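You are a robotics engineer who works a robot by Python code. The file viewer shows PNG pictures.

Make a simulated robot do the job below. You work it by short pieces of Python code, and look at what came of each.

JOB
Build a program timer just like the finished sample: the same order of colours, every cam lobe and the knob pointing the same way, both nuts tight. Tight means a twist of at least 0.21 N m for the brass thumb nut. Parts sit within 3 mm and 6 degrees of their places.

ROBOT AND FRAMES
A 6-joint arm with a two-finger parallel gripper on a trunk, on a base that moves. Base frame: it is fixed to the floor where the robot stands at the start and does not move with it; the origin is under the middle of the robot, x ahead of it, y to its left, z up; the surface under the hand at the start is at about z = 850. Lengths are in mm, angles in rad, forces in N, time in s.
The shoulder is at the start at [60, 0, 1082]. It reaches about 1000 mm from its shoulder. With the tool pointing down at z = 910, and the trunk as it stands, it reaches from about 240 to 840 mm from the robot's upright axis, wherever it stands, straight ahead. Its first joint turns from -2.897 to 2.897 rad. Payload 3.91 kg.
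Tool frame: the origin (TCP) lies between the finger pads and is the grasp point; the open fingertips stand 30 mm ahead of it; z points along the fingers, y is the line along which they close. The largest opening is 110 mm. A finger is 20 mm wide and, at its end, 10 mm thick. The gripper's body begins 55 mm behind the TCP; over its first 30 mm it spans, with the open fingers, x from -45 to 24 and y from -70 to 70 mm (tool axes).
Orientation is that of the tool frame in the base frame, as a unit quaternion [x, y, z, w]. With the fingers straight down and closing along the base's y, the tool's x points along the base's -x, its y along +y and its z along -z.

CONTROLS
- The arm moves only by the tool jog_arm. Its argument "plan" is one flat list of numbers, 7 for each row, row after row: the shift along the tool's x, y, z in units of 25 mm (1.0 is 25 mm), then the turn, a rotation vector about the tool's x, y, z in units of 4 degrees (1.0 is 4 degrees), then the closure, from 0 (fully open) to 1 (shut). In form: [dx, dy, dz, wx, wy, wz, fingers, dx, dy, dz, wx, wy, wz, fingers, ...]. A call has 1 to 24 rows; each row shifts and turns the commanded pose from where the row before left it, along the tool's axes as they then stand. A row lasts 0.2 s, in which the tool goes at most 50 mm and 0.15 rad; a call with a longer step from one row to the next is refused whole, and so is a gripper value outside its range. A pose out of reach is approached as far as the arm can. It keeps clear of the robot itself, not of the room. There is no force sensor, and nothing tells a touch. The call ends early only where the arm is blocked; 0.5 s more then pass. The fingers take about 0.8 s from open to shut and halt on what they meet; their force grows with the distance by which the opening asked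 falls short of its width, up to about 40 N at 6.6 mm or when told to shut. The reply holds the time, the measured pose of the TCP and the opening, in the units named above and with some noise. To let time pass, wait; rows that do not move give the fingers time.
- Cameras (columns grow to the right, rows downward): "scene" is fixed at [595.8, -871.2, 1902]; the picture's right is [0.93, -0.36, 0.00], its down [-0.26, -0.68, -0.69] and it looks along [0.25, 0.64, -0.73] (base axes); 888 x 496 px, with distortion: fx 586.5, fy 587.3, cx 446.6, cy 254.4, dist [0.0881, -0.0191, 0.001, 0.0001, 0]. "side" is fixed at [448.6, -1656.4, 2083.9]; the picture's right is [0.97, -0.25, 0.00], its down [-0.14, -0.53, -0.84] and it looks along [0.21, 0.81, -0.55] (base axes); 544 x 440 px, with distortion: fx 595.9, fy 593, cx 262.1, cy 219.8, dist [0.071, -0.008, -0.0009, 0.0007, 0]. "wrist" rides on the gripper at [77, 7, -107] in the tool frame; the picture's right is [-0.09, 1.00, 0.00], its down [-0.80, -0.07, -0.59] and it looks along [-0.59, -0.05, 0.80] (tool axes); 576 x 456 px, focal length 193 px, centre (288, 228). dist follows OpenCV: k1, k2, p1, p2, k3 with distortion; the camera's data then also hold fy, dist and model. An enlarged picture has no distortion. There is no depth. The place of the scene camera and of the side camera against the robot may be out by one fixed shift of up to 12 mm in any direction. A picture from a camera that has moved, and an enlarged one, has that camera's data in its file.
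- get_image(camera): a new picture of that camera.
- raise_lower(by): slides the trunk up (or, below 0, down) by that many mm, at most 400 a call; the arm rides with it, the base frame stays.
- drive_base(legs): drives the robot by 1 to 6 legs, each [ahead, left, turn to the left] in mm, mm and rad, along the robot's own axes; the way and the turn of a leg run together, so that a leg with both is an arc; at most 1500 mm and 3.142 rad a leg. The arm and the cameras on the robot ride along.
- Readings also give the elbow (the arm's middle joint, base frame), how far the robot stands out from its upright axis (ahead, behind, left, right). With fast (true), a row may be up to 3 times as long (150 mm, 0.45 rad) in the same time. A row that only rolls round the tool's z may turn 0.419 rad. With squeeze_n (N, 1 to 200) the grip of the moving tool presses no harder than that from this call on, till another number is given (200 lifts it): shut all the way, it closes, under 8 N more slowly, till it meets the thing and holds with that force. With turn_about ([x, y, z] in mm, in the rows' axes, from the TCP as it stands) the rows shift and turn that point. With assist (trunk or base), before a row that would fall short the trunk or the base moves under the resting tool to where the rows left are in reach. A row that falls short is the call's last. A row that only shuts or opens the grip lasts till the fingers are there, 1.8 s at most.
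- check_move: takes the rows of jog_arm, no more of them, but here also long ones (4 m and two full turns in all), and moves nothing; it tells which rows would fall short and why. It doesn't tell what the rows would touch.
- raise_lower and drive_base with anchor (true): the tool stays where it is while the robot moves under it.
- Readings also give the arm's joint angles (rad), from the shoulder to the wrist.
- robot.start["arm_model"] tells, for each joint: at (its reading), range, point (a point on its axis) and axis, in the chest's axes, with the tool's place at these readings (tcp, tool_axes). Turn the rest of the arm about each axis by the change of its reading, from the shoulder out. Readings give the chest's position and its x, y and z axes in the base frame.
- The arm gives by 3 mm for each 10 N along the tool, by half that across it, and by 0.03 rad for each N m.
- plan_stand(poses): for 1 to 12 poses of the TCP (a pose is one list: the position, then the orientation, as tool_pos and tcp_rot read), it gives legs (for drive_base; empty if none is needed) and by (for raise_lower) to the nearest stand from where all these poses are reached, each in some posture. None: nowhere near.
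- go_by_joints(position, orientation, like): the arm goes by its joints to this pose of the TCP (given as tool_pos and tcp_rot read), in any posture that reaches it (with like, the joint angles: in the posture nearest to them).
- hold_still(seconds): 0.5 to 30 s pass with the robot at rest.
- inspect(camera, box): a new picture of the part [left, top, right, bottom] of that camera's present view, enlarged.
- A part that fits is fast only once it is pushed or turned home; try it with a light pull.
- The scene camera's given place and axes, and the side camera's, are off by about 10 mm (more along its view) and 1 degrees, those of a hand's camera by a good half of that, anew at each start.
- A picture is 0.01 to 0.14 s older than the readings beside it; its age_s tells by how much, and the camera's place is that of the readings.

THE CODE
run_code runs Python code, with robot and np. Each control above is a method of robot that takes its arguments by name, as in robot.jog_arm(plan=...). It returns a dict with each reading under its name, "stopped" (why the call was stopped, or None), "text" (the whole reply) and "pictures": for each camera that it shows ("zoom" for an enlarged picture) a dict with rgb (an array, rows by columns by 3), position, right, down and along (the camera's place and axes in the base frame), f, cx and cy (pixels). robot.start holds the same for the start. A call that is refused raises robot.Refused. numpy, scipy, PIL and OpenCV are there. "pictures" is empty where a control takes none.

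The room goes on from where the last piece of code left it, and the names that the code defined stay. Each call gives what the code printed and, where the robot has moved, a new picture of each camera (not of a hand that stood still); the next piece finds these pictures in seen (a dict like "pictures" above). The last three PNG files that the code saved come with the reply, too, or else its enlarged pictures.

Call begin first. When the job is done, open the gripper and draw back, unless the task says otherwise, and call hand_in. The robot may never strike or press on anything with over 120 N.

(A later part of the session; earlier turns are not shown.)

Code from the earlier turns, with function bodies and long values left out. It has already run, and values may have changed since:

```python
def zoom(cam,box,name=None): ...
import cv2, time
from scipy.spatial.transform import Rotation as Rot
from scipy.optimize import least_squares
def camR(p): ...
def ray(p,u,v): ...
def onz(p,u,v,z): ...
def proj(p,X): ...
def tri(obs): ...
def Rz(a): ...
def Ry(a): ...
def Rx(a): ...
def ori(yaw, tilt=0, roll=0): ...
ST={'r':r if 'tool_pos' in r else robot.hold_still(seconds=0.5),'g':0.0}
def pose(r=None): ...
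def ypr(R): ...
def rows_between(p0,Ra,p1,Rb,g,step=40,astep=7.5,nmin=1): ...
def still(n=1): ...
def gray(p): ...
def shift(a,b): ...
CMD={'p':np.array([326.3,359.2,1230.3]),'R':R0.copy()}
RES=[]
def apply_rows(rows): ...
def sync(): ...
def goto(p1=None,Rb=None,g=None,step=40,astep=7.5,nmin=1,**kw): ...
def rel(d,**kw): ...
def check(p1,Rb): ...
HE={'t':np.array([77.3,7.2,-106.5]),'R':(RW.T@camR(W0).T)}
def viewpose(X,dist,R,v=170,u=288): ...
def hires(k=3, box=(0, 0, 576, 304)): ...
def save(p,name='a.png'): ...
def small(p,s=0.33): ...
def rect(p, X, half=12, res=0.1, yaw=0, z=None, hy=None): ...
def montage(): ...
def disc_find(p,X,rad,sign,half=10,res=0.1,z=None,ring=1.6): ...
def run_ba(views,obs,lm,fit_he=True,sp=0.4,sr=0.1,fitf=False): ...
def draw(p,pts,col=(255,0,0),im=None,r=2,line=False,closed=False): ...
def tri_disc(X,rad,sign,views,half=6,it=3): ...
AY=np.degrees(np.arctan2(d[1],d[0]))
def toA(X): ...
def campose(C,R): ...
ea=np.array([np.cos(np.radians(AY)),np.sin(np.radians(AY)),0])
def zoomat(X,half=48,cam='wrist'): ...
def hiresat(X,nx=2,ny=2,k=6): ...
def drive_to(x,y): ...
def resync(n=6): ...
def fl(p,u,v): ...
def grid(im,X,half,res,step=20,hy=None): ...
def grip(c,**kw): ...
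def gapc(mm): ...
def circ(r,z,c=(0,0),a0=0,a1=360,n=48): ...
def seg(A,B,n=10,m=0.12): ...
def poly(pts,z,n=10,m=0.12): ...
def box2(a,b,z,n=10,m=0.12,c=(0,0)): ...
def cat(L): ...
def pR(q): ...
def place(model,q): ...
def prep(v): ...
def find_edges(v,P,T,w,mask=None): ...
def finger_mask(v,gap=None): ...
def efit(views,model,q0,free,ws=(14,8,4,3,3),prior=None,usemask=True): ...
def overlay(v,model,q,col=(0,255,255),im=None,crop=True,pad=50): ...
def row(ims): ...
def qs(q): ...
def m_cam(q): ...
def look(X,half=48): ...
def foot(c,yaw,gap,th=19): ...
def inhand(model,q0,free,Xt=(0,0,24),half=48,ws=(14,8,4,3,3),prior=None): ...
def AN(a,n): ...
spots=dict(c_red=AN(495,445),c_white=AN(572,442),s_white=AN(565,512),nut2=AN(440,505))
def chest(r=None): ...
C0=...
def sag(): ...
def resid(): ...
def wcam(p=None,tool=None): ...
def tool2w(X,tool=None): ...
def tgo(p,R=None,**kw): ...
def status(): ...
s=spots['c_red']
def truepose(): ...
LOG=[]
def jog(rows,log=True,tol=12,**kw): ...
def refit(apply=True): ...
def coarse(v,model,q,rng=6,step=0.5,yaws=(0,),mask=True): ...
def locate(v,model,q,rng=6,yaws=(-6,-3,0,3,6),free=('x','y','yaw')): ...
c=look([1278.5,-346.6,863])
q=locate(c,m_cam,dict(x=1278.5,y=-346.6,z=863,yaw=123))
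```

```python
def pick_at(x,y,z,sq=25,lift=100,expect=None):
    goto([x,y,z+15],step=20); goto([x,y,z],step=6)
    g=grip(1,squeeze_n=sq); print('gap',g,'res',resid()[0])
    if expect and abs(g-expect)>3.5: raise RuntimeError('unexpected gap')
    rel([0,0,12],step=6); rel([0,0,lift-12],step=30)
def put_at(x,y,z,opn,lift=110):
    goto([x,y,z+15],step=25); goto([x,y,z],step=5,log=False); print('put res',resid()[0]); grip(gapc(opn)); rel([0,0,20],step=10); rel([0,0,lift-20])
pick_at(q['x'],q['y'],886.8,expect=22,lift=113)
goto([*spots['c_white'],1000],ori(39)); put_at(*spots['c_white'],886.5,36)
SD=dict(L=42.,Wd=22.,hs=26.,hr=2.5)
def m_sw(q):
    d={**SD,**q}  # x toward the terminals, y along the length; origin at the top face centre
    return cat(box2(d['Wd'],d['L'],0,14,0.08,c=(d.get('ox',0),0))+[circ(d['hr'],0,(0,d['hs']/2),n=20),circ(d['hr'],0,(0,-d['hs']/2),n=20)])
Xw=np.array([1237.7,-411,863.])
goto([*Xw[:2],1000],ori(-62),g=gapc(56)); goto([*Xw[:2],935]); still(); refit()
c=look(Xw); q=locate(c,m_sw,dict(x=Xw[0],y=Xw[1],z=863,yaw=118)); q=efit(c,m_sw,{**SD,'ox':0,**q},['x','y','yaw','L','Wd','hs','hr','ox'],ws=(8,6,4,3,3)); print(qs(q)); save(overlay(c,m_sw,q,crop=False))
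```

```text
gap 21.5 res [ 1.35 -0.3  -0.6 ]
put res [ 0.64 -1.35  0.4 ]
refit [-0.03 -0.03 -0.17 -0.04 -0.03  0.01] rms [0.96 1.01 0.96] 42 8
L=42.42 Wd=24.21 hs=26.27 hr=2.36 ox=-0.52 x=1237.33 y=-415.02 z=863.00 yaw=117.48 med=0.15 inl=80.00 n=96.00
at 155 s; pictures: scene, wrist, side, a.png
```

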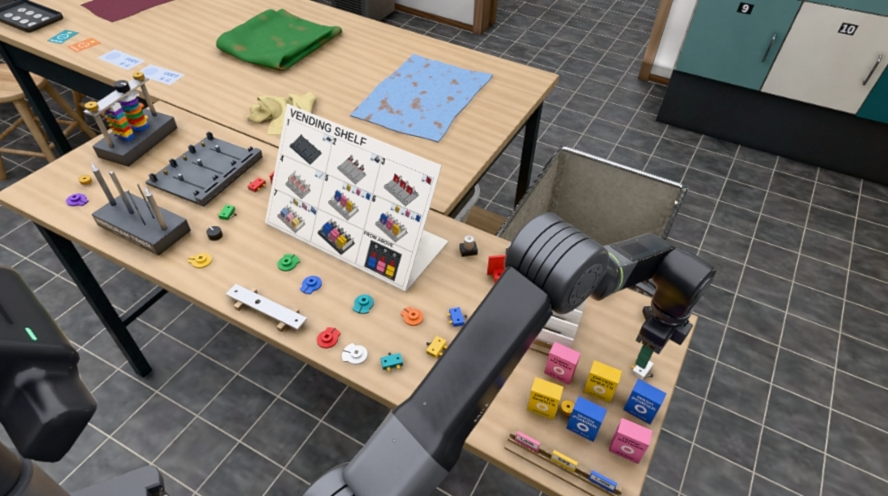

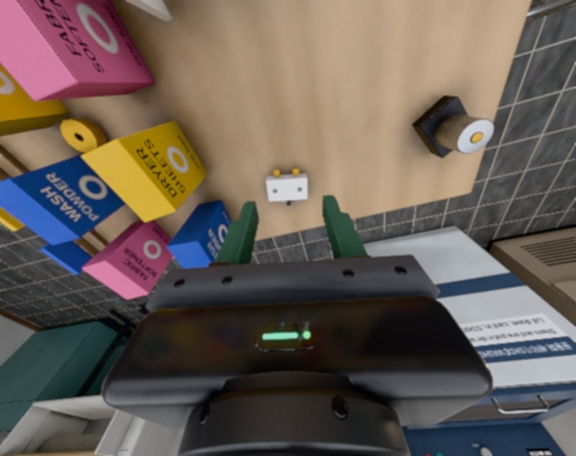

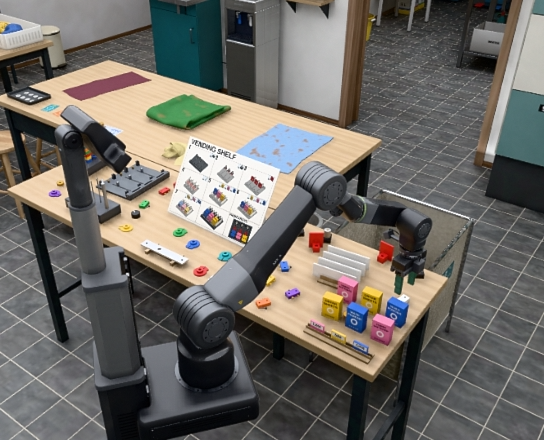

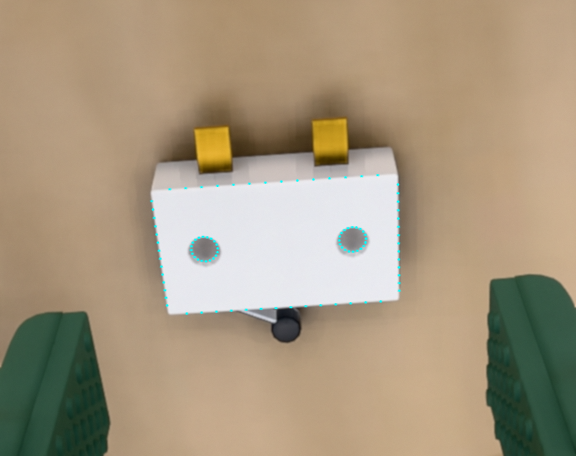

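```python
SD.update(L=42.,Wd=24.,hs=26.,hr=2.4)
def m_swbox(q):
    return cat(box2(SD['Wd'],SD['L'],0,16,0.08))
qw=dict(x=1237.3,y=-415,z=863,yaw=117.5); cs=[]
for z,yaw in [(935,-62),(910,-62),(960,-62),(960,-20),(960,30),(960,-100),(935,-62)]:
    goto([1237.3,-414,z],ori(yaw)); still(); c=look([1237.3,-414,863]); q=locate(c,m_swbox,qw); q2=efit(c,m_swbox,q,['x','y','z','yaw'],ws=(4,3,3)); print(z,yaw,qs(q),'|',qs(q2),resid()); cs.append(overlay(c,m_swbox,q2,pad=15))
save(row(cs[:4]))
```

```text
935 -62 x=1236.96 y=-415.75 z=863.00 yaw=117.45 med=0.45 inl=48.00 n=64.00 | x=1236.83 y=-415.06 z=864.51 yaw=117.41 med=0.11 inl=64.00 n=64.00 (array([-0.7,  1.7, -2.3]), array([ 0.29, -0.18, -0.01]))
910 -62 x=1236.12 y=-413.40 z=863.00 yaw=117.45 med=0.31 inl=64.00 n=64.00 | x=1236.04 y=-413.21 z=863.41 yaw=117.43 med=0.07 inl=64.00 n=64.00 (array([ 0. ,  0.9, -1.4]), array([ 0.29, -0.18, -0.01]))
960 -62 x=1236.74 y=-412.82 z=863.00 yaw=117.37 med=0.43 inl=47.00 n=64.00 | x=1236.30 y=-412.19 z=865.00 yaw=117.40 med=0.10 inl=64.00 n=64.00 (array([-0.5, -0.8, -2.4]), array([ 0.29, -0.18, -0.01]))
960 -20 x=1237.74 y=-412.48 z=863.00 yaw=117.42 med=0.39 inl=62.00 n=64.00 | x=1237.39 y=-412.31 z=864.06 yaw=117.47 med=0.06 inl=63.00 n=64.00 (array([ 0.4,  0.2, -1.1]), array([ 0.15,  0.21, -0.04]))
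960 30 x=1237.71 y=-411.31 z=863.00 yaw=117.72 med=0.46 inl=63.00 n=64.00 | x=1237.29 y=-411.52 z=864.20 yaw=117.66 med=0.16 inl=64.00 n=64.00 (array([ 0.1, -0.8, -2.2]), array([ 0.05,  0.25, -0.34]))
960 -100 x=1236.45 y=-414.08 z=863.00 yaw=117.40 med=0.37 inl=64.00 n=64.00 | x=1236.53 y=-413.67 z=864.14 yaw=117.41 med=0.07 inl=63.00 n=64.00 (array([-0.2, -0.3, -2.4]), array([0.26, 0.22, 0.02]))
935 -62 x=1236.82 y=-412.67 z=863.00 yaw=117.27 med=0.39 inl=46.00 n=64.00 | x=1236.46 y=-412.16 z=864.40 yaw=117.30 med=0.10 inl=63.00 n=64.00 (array([-0.1, -2.3, -2.5]), array([ 0.26, -0.02,  0.15]))
at 169 s; pictures: scene, wrist, side, a.png
```

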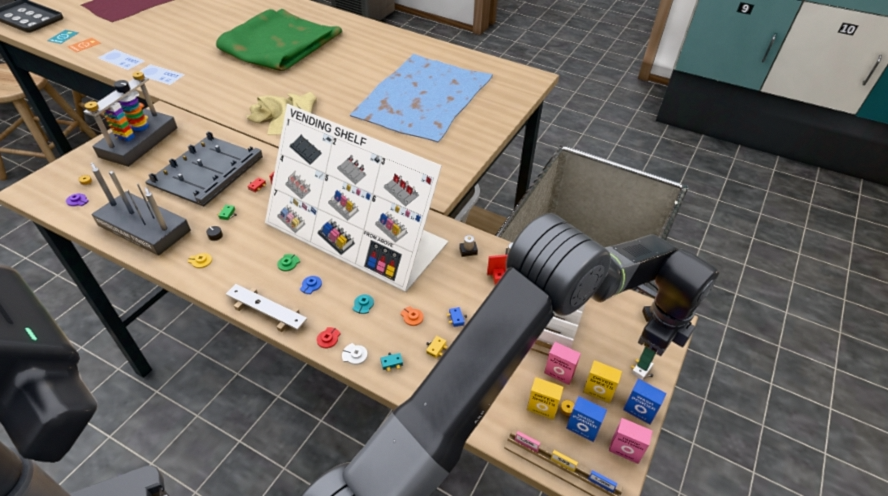

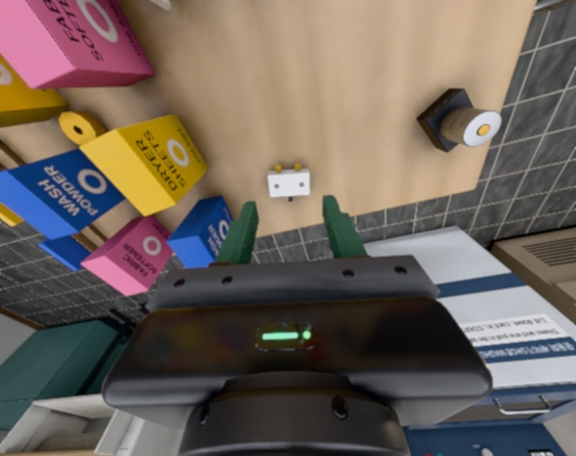

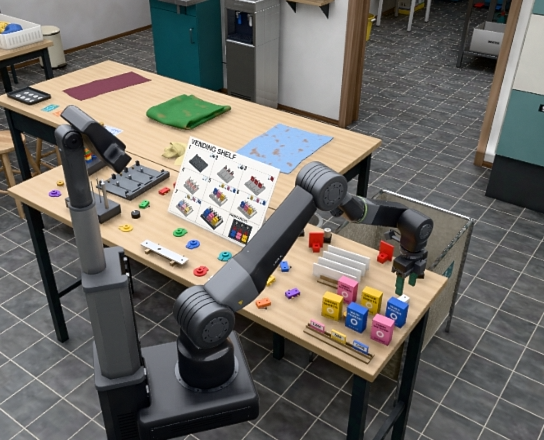

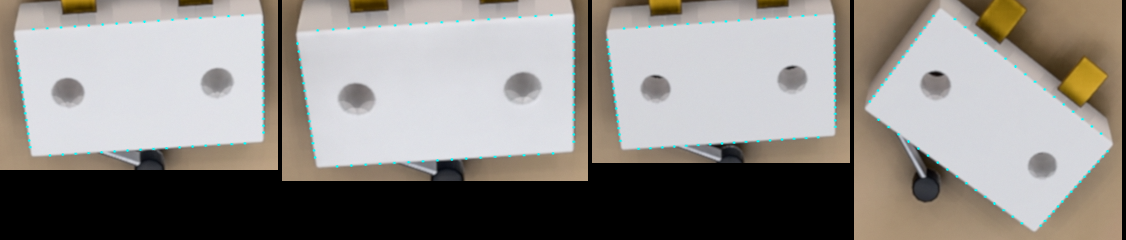

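```python
goto([1236.6,-412.7,910],ori(117.4-180)); still(); c=look([1237.3,-414,863]); q=efit(c,m_swbox,locate(c,m_swbox,qw),['x','y','z','yaw'],ws=(4,3,3)); print(qs(q))
pick_at(q['x'],q['y'],885.5,expect=42,lift=115)
goto([*spots['s_white'],1000],ori(39)); put_at(*spots['s_white'],884.5,56)
Xn=np.array([1050,-437,865.])
goto([*Xn[:2],1000],ori(-51),g=gapc(36)); goto([*Xn[:2],975]); still(); status()
v=hires(3,(96,76,480,228)); X=Xn; ims=[]
for z in (865,922):
    X=[1050,-437,z]; im=rect(v,X,60,0.25)[0]
    for F in foot(X,-51,36):
        cv2.polylines(im,[np.c_[(F[:,0]-X[0]+60)/.25,(X[1]+60-F[:,1])/.25].astype(np.int32)],True,(0,255,255),1)
    ims.append(grid(im,X,60,.25))
save(row(ims))
```

```text
x=1237.63 y=-412.27 z=863.67 yaw=117.18 med=0.08 inl=64.00 n=64.00
gap 41.8 res [ 0.57 -1.53 -2.  ]
put res [ 1.02 -0.21 -1.6 ]
t 190.6 true [1050. -437.  975.] [-51.  -0.   0.] sag [0. 0. 0.] res [ 2.6 -1.4 -2.2] gap 36.0 q7 1.307
at 191 s; pictures: scene, wrist, side, a.png
```

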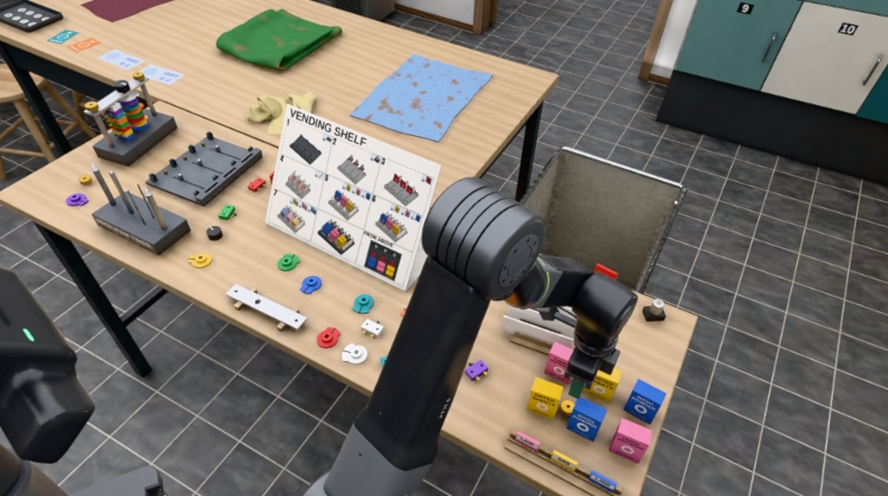

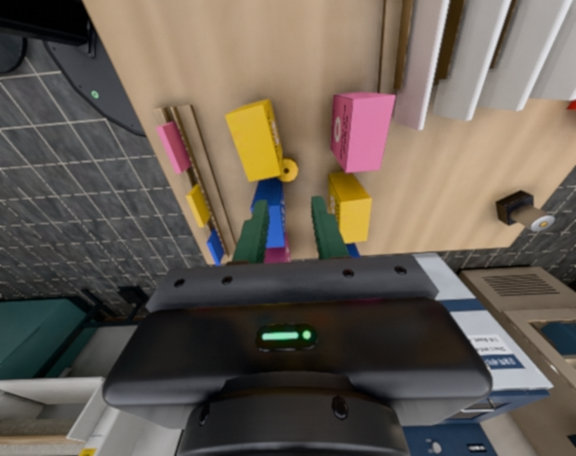

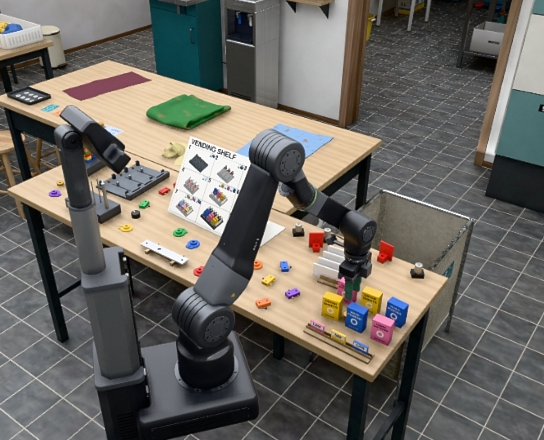

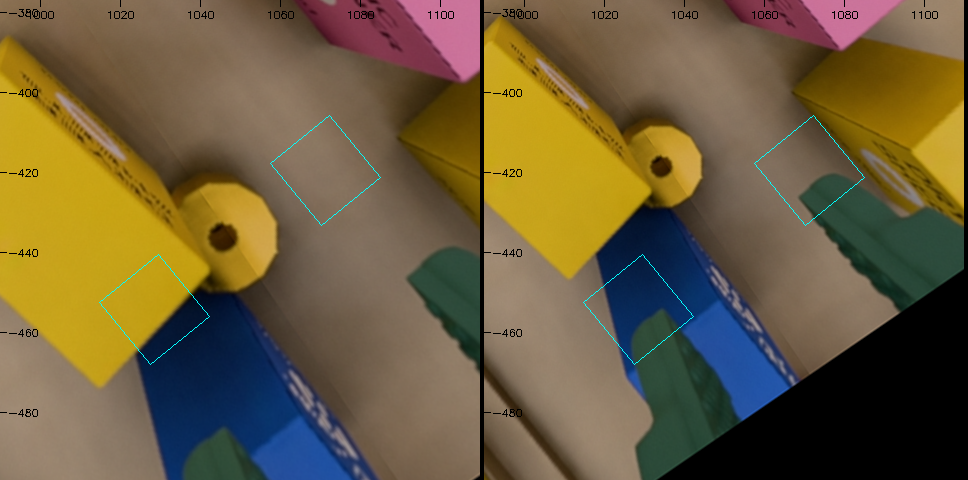

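```python
for l in LOG[-22:]: print(l[0],l[2]-l[0])
goto([1046,-435.5,962],ori(-51),g=gapc(34)); still(); status()
v=hires(6,(192,114,384,266)); save(v); print(v['cx'],v['cy'])
```

```text
[ 703.34 -166.95  901.05] [-0.14 -0.05 -1.25]
[ 703.33 -166.95  906.05] [-0.83 -0.05 -0.75]
[ 703.29 -166.89  996.05] [-0.09 -0.41 -0.05]
[1237.66 -410.98  999.99] [-0.36  2.68 -1.99]
[1237.69 -411.02  934.99] [-1.79  2.52 -1.59]
[1237.3 -414.   910. ] [ 0.   0.7 -1.7]
[1237.3 -414.   960. ] [ 0.6 -0.9 -2. ]
[1237.3 -414.   960. ] [ 0.1  0.3 -0.9]
[1237.3 -414.   960. ] [ 1.   0.2 -2.5]
[1237.3 -414.   960. ] [-0.2 -0.4 -2.2]
[1237.3 -414.   935. ] [ 0.  -2.3 -2.7]
[1236.6 -412.7  910. ] [ 0.5 -0.8 -1.6]
[1237.63 -412.27  900.5 ] [ 0.17 -0.03 -1.5 ]
[1237.63 -412.27  885.5 ] [ 2.17  0.67 -2.1 ]
[1237.63 -412.27  897.5 ] [ 0.77  1.37 -1.2 ]
[1237.63 -412.27 1000.5 ] [ 1.27  1.17 -3.2 ]
[ 753.38 -117.39 1000.  ] [-1.98  0.49 -1.9 ]
[ 753.38 -117.39  899.5 ] [ 0.22  1.49 -1.6 ]
[ 753.38 -117.39  904.5 ] [-0.38 -0.71 -0.9 ]
[ 753.38 -117.39  994.5 ] [ 0.52 -2.31 -2.3 ]
[1050. -437. 1000.] [ 3.6 -1.5 -1.9]
[1050. -437.  975.] [ 1.7 -0.7 -1.1]
t 192.0 true [1046.  -435.5  962. ] [-51.  -0.   0.] sag [0. 0. 0.] res [ 1.8  0.2 -1.7] gap 33.8 q7 1.316
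576.0 684.0
at 192 s; pictures: scene, wrist, side, a.png
```

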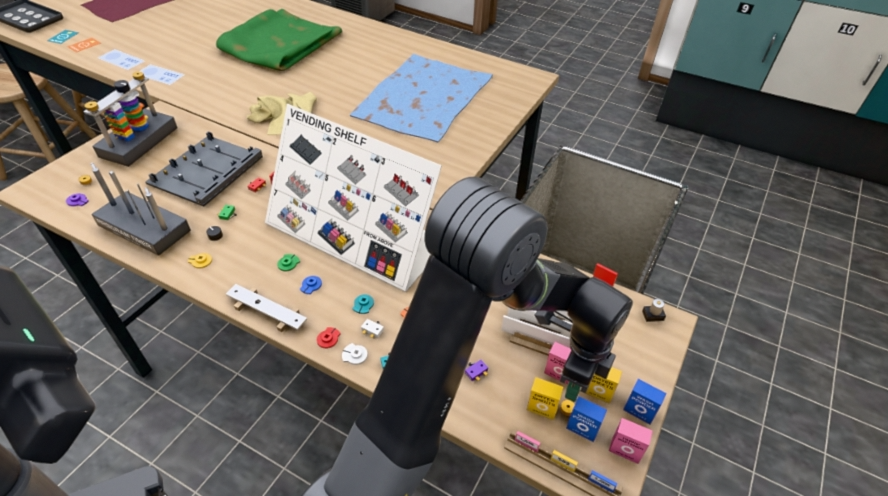

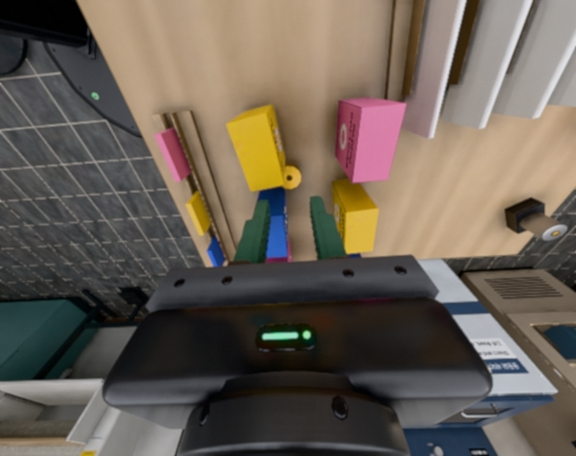

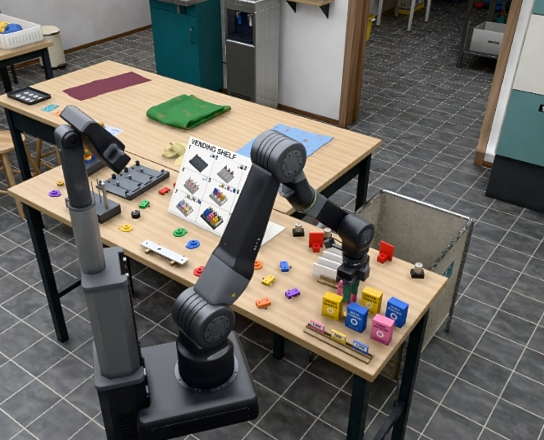

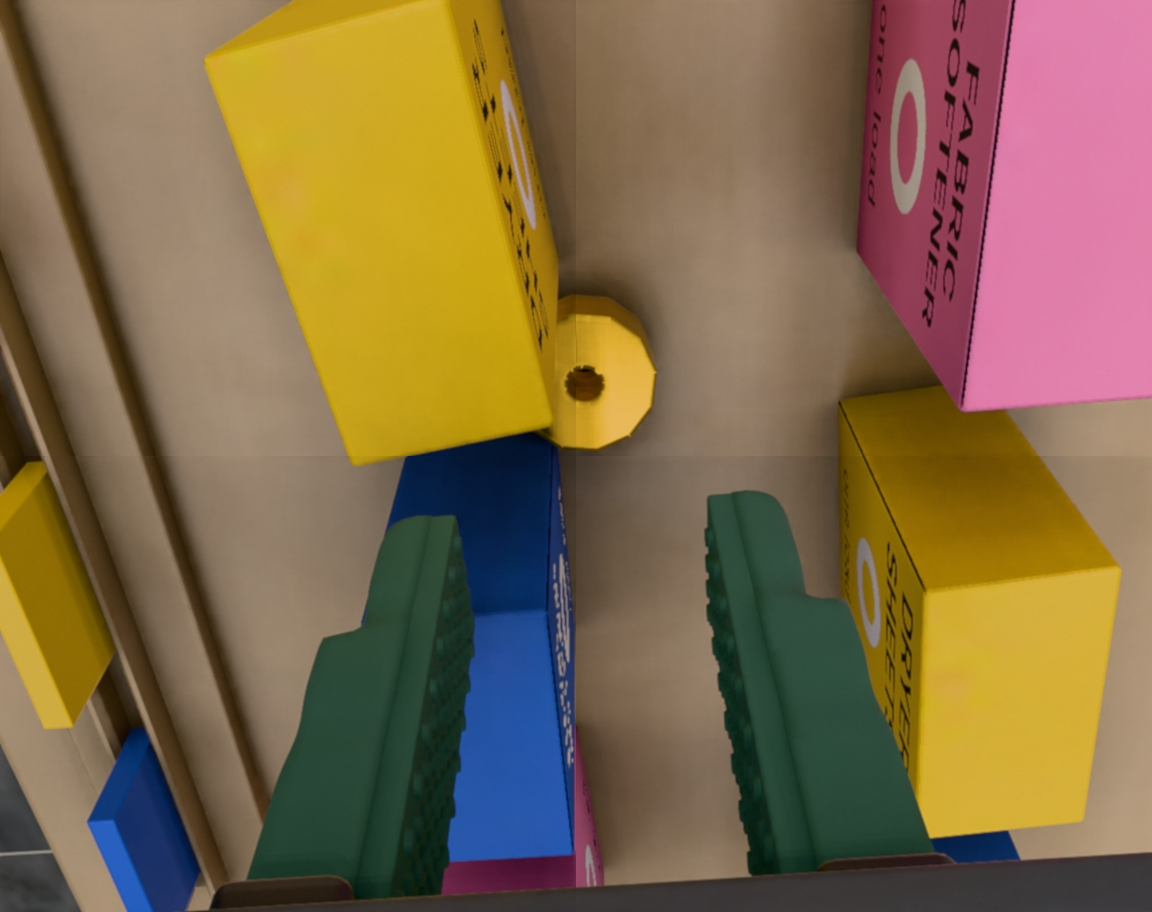

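```python
def recentre(n=6,zonly=False):
    d=np.median([l[2]-l[0] for l in LOG[-n:]],0)
    if zonly: d[:2]=0
    CMD['p']=CMD['p']+d
    for l in LOG: l[0]=l[0]+d
    print('recentre',d)
def intool(v,u,w_,zt):
    tp,tR=v['tool']; o=tR.T@(v['position']-tp); d=tR.T@ray(v,u,w_); return o+d*(zt-o[2])/d[2]
for zt in (36,38.3,41):
    P={n:intool(v,*uv,zt) for n,uv in dict(y1=(355,464),y2=(551,427),y3=(207,62),b1=(547,610),b2=(472,615),b3=(570,855),pink=(963,409),Y1=(926,590),Y2=(1117,567),Y3=(1082,820)).items()}
    print(zt,{k:p[:2] for k,p in P.items()},np.linalg.norm(P['y1']-P['y2']),np.linalg.norm(P['y1']-P['y3']))
print('nut',intool(v,585,383,960.3-865),intool(v,655,373,960.3-865))
```

```text
36 {'y1': array([ 14.8 , -31.95]), 'y2': array([18.23, -3.3 ]), 'y3': array([ 67.1 , -39.24]), 'b1': array([-12.31,  -6.8 ]), 'b2': array([-12.3 , -18.65]), 'b3': array([-66.26,  -7.72]), 'pink': array([16.32, 54.22]), 'Y1': array([-13.3 ,  52.02]), 'Y2': array([-11.44,  80.64]), 'Y3': array([-64.72,  84.79])} 28.85601791720538 52.80443768493041
38.3 {'y1': array([ 13.72, -32.52]), 'y2': array([17.2 , -3.44]), 'y3': array([ 66.81, -39.93]), 'b1': array([-13.8 ,  -6.99]), 'b2': array([-13.79, -19.02]), 'b3': array([-68.56,  -7.93]), 'pink': array([15.26, 54.95]), 'Y1': array([-14.8 ,  52.72]), 'Y2': array([-12.91,  81.77]), 'Y3': array([-67.  ,  85.98])} 29.291114693151474 53.60063349608773
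41 {'y1': array([ 12.45, -33.2 ]), 'y2': array([15.99, -3.61]), 'y3': array([ 66.47, -40.73]), 'b1': array([-15.54,  -7.22]), 'b2': array([-15.54, -19.46]), 'b3': array([-71.26,  -8.17]), 'pink': array([14.02, 55.8 ]), 'Y1': array([-16.56,  53.53]), 'Y2': array([-14.64,  83.09]), 'Y3': array([-69.67,  87.37])} 29.801880473609927 54.53529814396807
nut [ 0.18  0.38 95.3 ] [ 1.1  13.79 95.3 ]
at 192 s; pictures: none, as the robot has not moved
```

```python
recentre(12,zonly=True)
goto([*CMD['p'][:2],935],step=4); still(); status(); a=look(tool2w([0,0,30])[0],72)
goto([*CMD['p'][:2],885.5],step=5); still(); status(); b=look(tool2w([0,0,30])[0],72)
save(row([a['rgb'],b['rgb']]))
```

```text
recentre [ 0.   0.  -1.7]
t 194.4 true [1046.  -435.5  935. ] [-51.  -0.   0.] sag [0. 0. 0.] res [-0.6  0.1  0.1] gap 33.8 q7 1.318
t 197.2 true [1046.  -435.5  885.5] [-51.  -0.   0.] sag [0. 0. 0.] res [1.6 0.  0.1] gap 33.8 q7 1.318
at 197 s; pictures: scene, wrist, side, a.png
```

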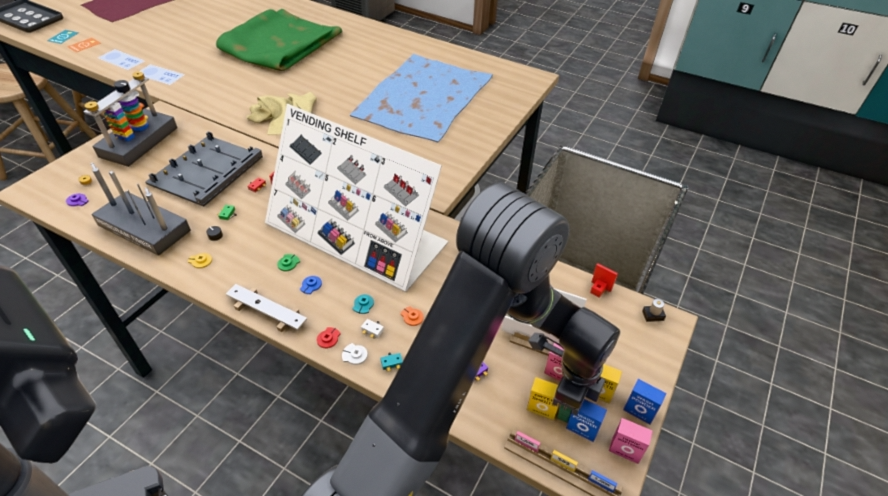

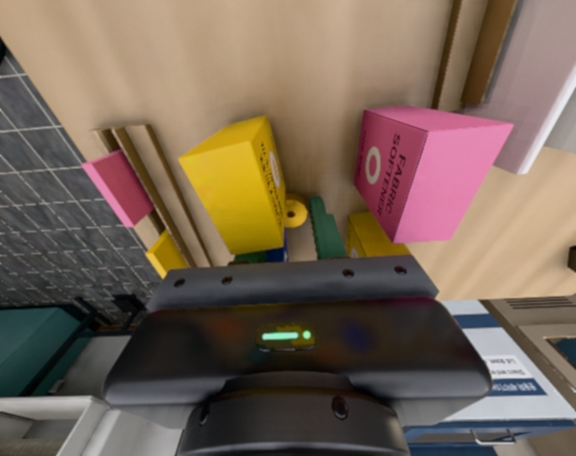

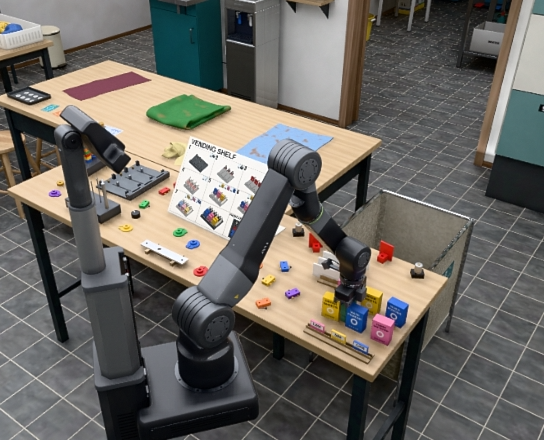

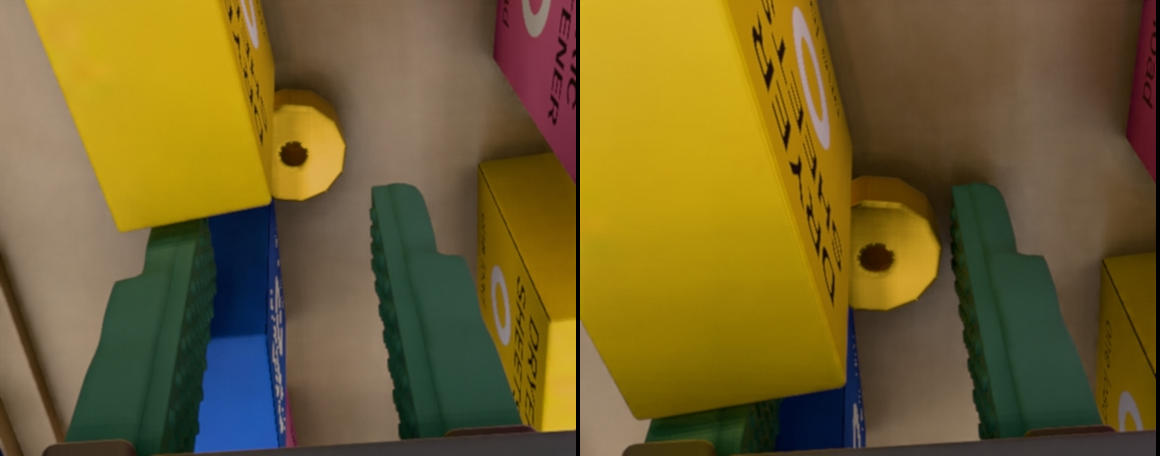

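```python
print(grip(1,squeeze_n=25))
rel(CMD['R']@np.array([0.5,2.5,-3]),step=2); rel([0,0,75],step=6); rel([0,0,37]); still(); status()
a=look(tool2w([0,0,24])[0]); b=zoom('scene',[500,300,700,470]); save(row([a['rgb'],b['rgb']]))
```

```text
26.8
t 203.3 true [1047.63 -433.54 1000.5 ] [-51.  -0.   0.] sag [0. 0. 0.] res [ 0.17 -0.16 -0.5 ] gap 26.7 q7 1.323
at 203 s; pictures: scene, wrist, side, a.png
```

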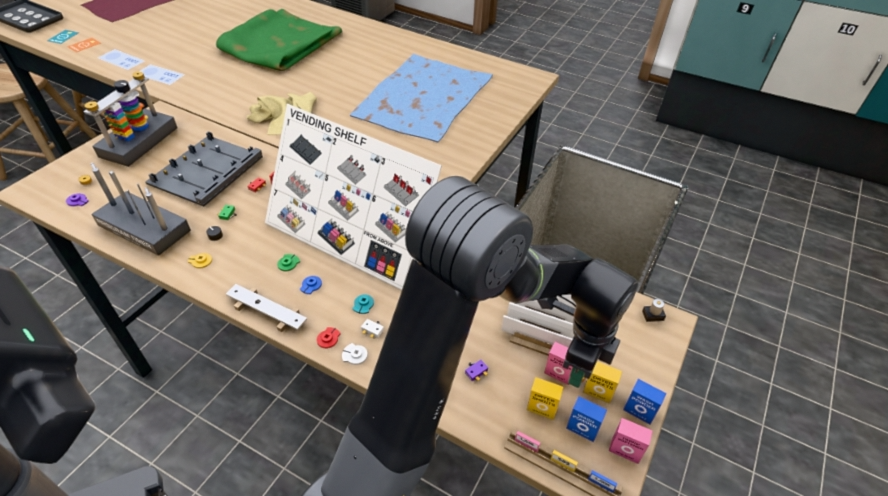

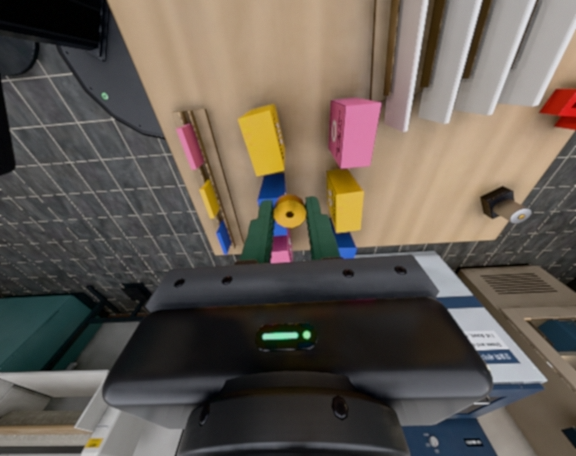

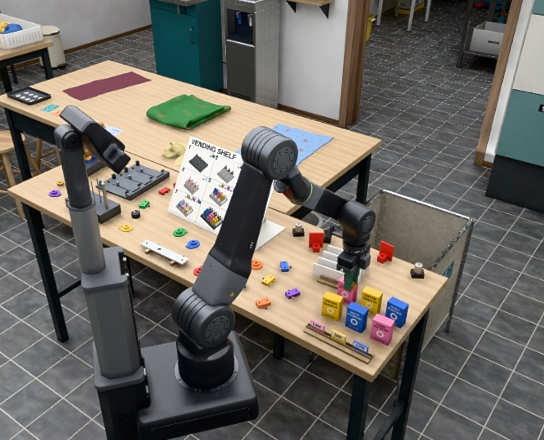

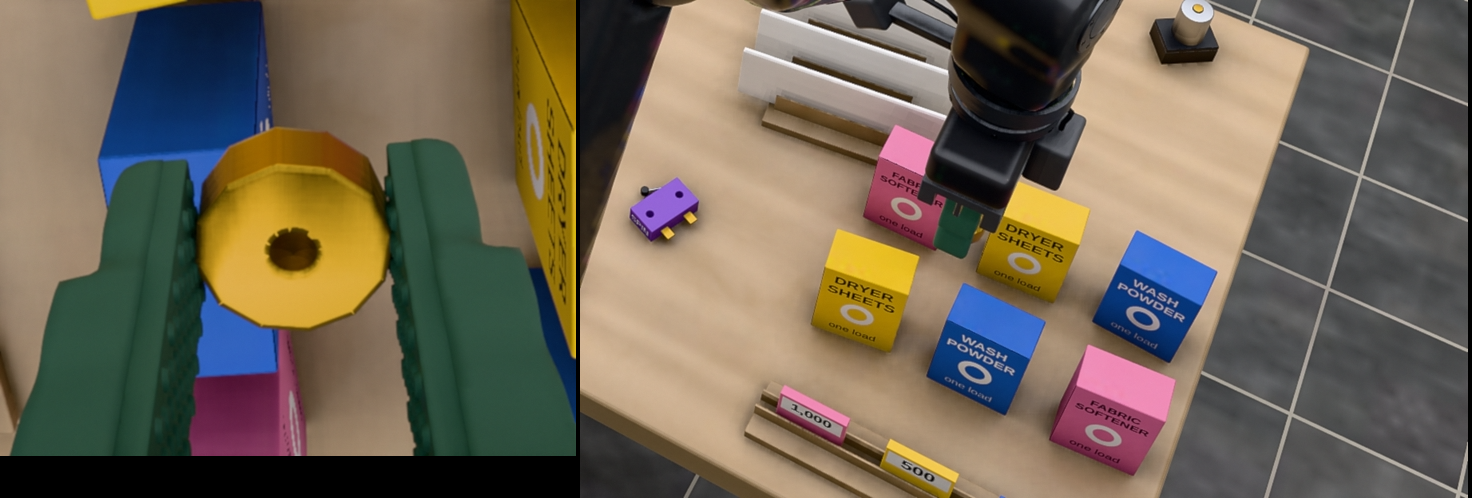

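```python
goto([*spots['nut2'],1000],ori(39)); put_at(*spots['nut2'],885.3,40)
goto([680,-220,1150],ori(20)); refit()
drive_to(172,-118)
for i in range(3):
    for yaw,d in [(10,[20,30,0]),(25,[-20,-30,10]),(40,[30,-20,-10]),(25,[-30,20,0])]:
        if i==0 and yaw==10: LOG.clear()
        goto(CMD['p']+d,ori(yaw))
refit(); status()
```

```text
put res [-0.04 -0.    0.  ]
refit [ 0.15 -0.12  0.93  0.13 -0.05  0.03] rms [1.07 1.12 1.13] 69 16
None [170.7, -123.5, 0.005] [318.0, 223.3, 1150.4] [-0.174, 0.985, 0.002, 0.0] [171.8, -124.6, 1081.9] [[1.0, 0.0033, 0.0004], [-0.0033, 1.0, -0.001], [-0.0004, 0.001, 1.0]]
refit [-1.21  0.15 -0.42  0.1  -0.09 -0.01] rms [1.15 0.99 0.73] 12 12
t 230.5 true [ 316.89  223.26 1150.06] [24.99  0.13  0.05] sag [0. 0. 0.] res [-2.39  0.34  0.24] gap 40.8 q7 1.087
at 230 s; pictures: scene, wrist, side
```

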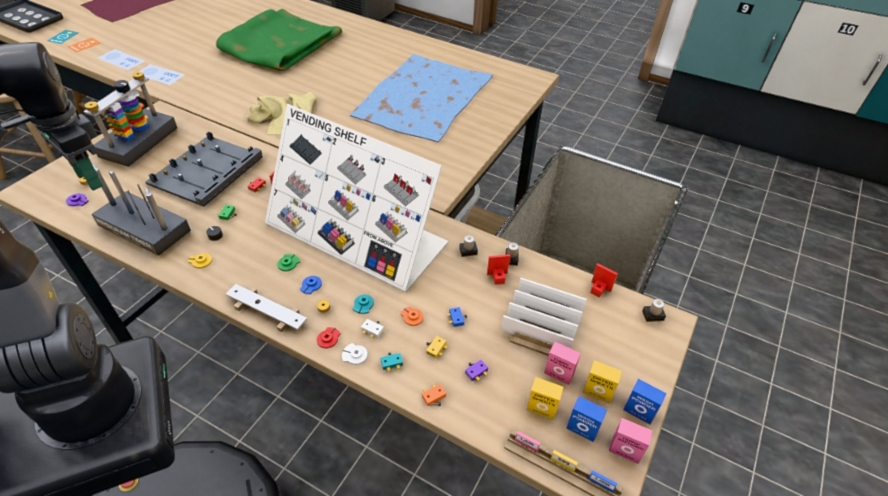

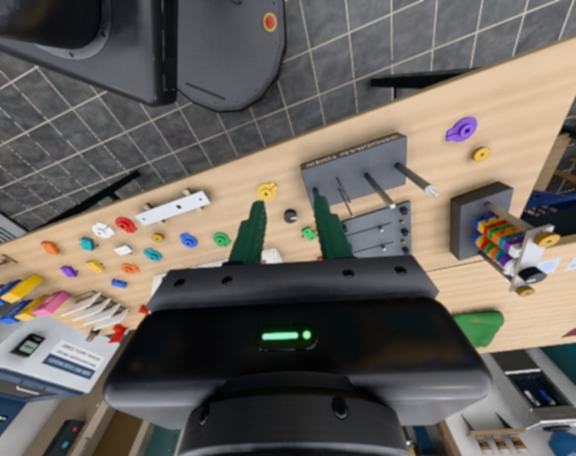

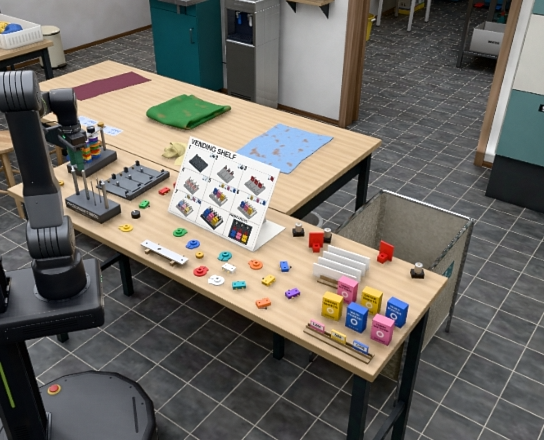

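```python
AM=dict(xl=-60.,xr=104.,xs=56.,hs=26.,zs=0.,zr=-17.8,zp=-13.,zb=-126.,sq=6.,rs=2.,rp=5.8,rr=1.3,bx0=-76.,bx1=121.,by=48.)
def m_asm(q):
    d={**AM,**q}; L=[]; parts=q.get('parts','shaft studs posts rods base')
    if 'shaft' in parts: L+=box2(d['sq'],d['sq'],0,5,0.2)
    for x in (d['xl'],d['xr']):
        if 'studs' in parts: L.append(circ(d['rs'],d['zs'],(x,0),n=20))
        if 'posts' in parts: L.append(circ(d['rp'],d['zp'],(x,0),n=28))
    if 'rods' in parts: L+=[circ(d['rr'],d['zr'],(d['xs'],s*d['hs']/2),n=14) for s in (1,-1)]
    if 'base' in parts: L+=poly([(d['bx1'],d['by']),(d['bx0'],d['by']),(d['bx0'],-d['by']),(d['bx1'],-d['by'])],d['zb'],24,0.05)
    return cat(L)
def qs(q): return ' '.join(f'{k}={v:.2f}' for k,v in q.items() if not isinstance(v,str))
QA=dict(x=318.1,y=389.7,z=1017.,yaw=AY)
def A2W(X,q=None):
    q=q or QA; return np.array(X,float)@pR(q).T+[q['x'],q['y'],q['z']]
def hibox(P,k=6,pad=8,vmax=266):
    uv=proj(wcam(),P); lo=np.maximum(uv.min(0)-pad,0); hi=np.minimum(uv.max(0)+pad,[576,vmax]); w,h=576//k,456//k
    n=np.ceil((hi-lo)/[w,h]).astype(int); c=(lo+hi)/2
    l=int(np.clip(c[0]-n[0]*w/2,0,576-n[0]*w)); t=int(np.clip(c[1]-n[1]*h/2,0,456-n[1]*h))
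    return hires(k,(l,t,l+n[0]*w,t+n[1]*h))
AV=[]
grip(0)
for X,yaw in [((22,0,60),39),((22,45,70),39),((22,-20,70),-20),((22,0,70),100)]:
    goto(A2W(X),ori(yaw)); still(); v=hibox(place(m_asm,QA)[0]); AV.append(v); print(v['rgb'].shape)
q=locate(AV[0],m_asm,{**QA,'parts':'shaft studs rods'},rng=5,yaws=(-1,0,1),free=('x','y','z','yaw')); print(qs(q))
q.pop('parts'); save(overlay(AV[0],m_asm,q,(255,0,0)))
```

```text
(912, 1152, 3)
(912, 1728, 3)
(1368, 1152, 3)
(1368, 1152, 3)
x=319.18 y=391.50 z=1017.70 yaw=-50.91 med=0.41 inl=73.00 n=88.00
at 242 s; pictures: scene, wrist, side, a.png
```

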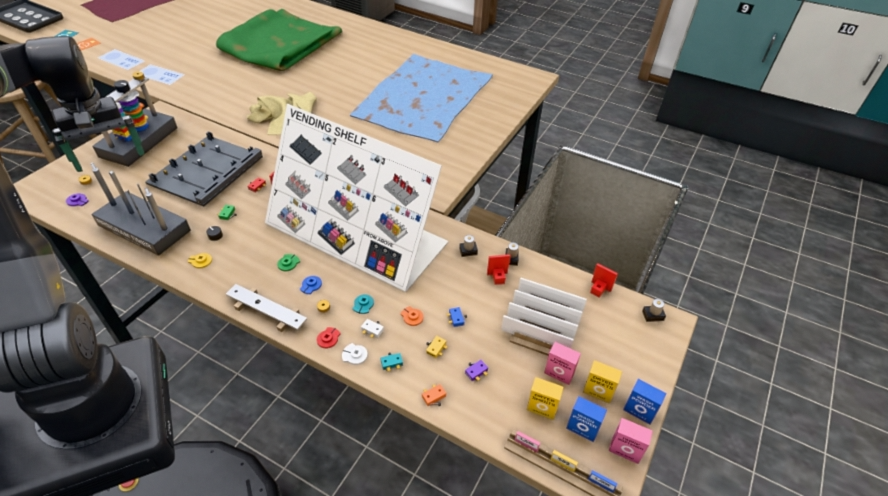

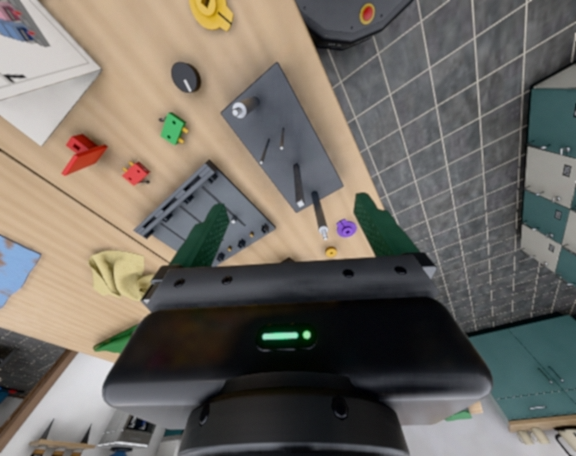

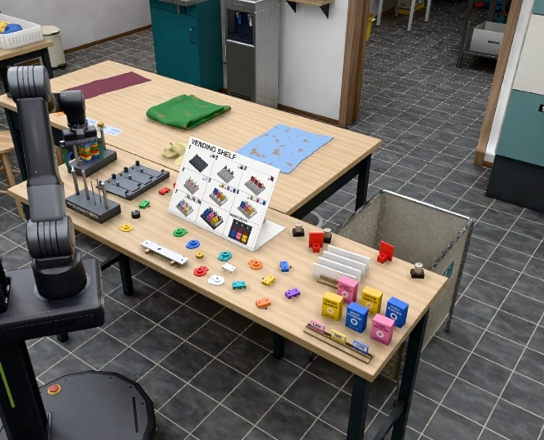

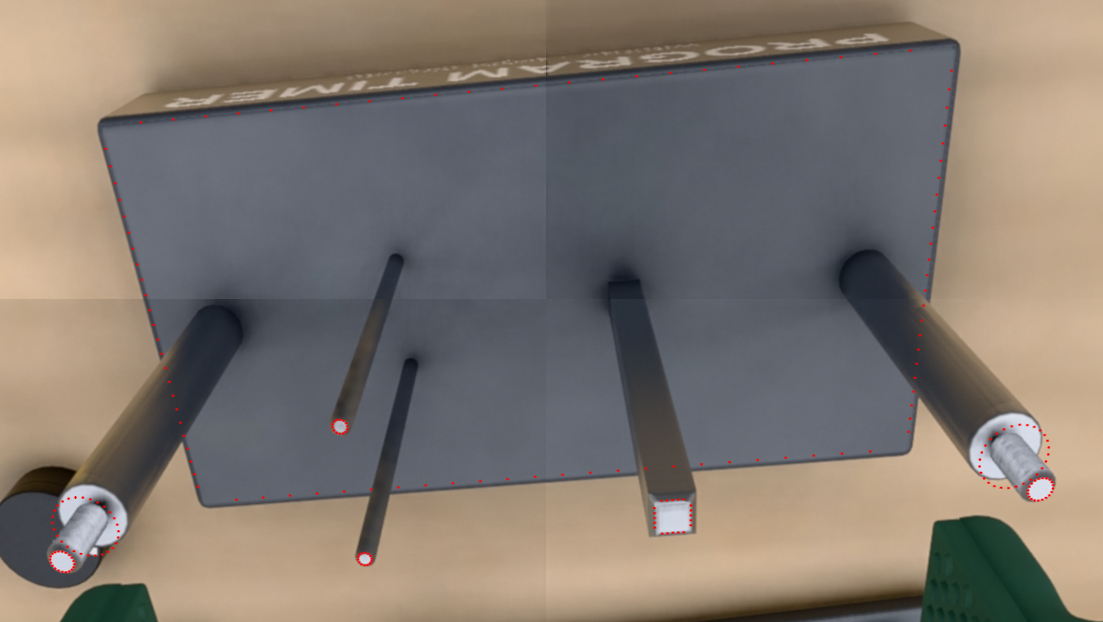

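```python
def jointfit(views,model,qsL,dims,dfree,ws=(8,5,3,3),rp=0.25):
    pk=['x','y','z','yaw','rx','ry']; qsL=[{'rx':0,'ry':0,**q} for q in qsL]; dims=dict(dims); masks=[finger_mask(v) for v in views]
    for w in ws:
        E=[find_edges(v,*place(model,{**q,**dims}),w,m) for v,q,m in zip(views,qsL,masks)]
        def un(x): return dict(dims,**dict(zip(dfree,x))),[dict(q,**dict(zip(pk,x[len(dfree)+6*i:]))) for i,q in enumerate(qsL)]
        def f(x):
            d,Q=un(x); r=[((proj(v,place(model,{**q,**d})[0])-e)*n).sum(1)*wt for v,q,(e,n,wt) in zip(views,Q,E)]
            return np.concatenate(r+[[q['rx']/rp*.5,q['ry']/rp*.5] for q in Q])
        s=least_squares(f,[dims[k] for k in dfree]+[q[k] for q in qsL for k in pk],loss='cauchy',f_scale=max(0.6,w/6)); dims,qsL=un(s.x)
    print('median res',np.median(np.abs(s.fun[s.fun!=0]))); return dims,qsL
AM.update(zp=-16,by=50,bx0=-78,bx1=122,zb=-127)
QL=[]
for v in AV:
    q=locate(v,m_asm,{**QA,'parts':'shaft studs rods'},rng=5,yaws=(-1,0,1),free=('x','y','z','yaw')); q.pop('parts'); QL.append({k:q[k] for k in ('x','y','z','yaw')})
dims,QL=jointfit(AV,m_asm,QL,AM,[k for k in AM if k not in('xr',)],ws=(10,6,4,3,3))
print(qs(dims)); [print(qs(q)) for q in QL]
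save(overlay(AV[1],m_asm,{**QL[1],**dims},(255,0,0),pad=15),'a.png')
```

```text
median res 0.14786627841665573
xl=-59.87 xr=104.00 xs=56.00 hs=25.97 zs=-0.11 zr=-17.97 zp=-17.76 zb=-126.11 sq=5.84 rs=2.02 rp=6.01 rr=1.16 bx0=-77.53 bx1=121.92 by=49.76
rx=0.06 ry=-0.00 x=319.08 y=391.51 z=1017.92 yaw=-50.92
rx=0.09 ry=-0.01 x=318.20 y=391.43 z=1018.31 yaw=-50.93
rx=0.14 ry=0.19 x=317.81 y=390.77 z=1018.37 yaw=-50.87
rx=0.27 ry=0.04 x=317.61 y=390.52 z=1017.47 yaw=-50.85
at 242 s; pictures: a.png
```

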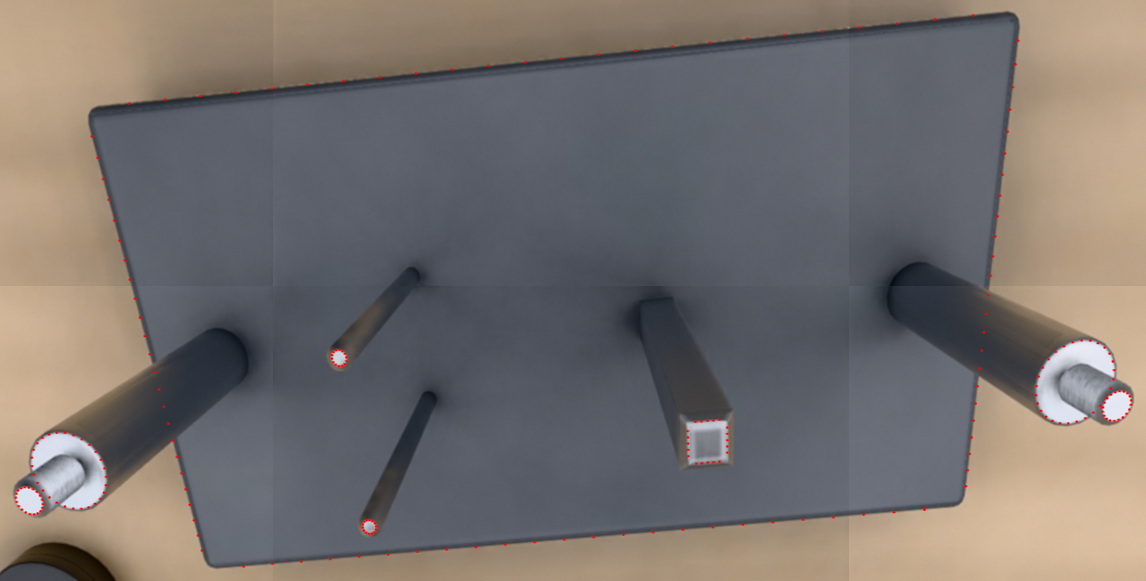

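```python
AM.update(xl=-60.,xr=104.,xs=56.,hs=26.,zs=0.,zr=-18.,zp=-18.,zb=-126.1,sq=5.9,rs=2.02,rp=6.,rr=1.16,bx0=-77.7,bx1=121.8,by=49.76)
QA=dict(x=318.2,y=391.0,z=1018.,yaw=-50.9); AY=-50.9
SU=[]
for a,n in [(-130,560),(130,520),(400,500),(680,500)]:
    goto([*AN(a,n),1130],ori(39,-8)); still(); SU.append(hires(3,(0,0,576,304)))
ims=[]
for v,(a,n) in zip(SU,[(-130,560),(130,520),(400,500),(680,500)]):
    ims.append(rect(v,[*AN(a if a>0 else -160,560),863],140 if a>0 else 150,0.7,yaw=np.degrees(np.arctan2(ea[1],ea[0])),hy=180)[0])
im=np.hstack(ims); save(im); print(im.shape)
```

```text
(514, 1629, 3)
at 253 s; pictures: scene, wrist, side, a.png
```

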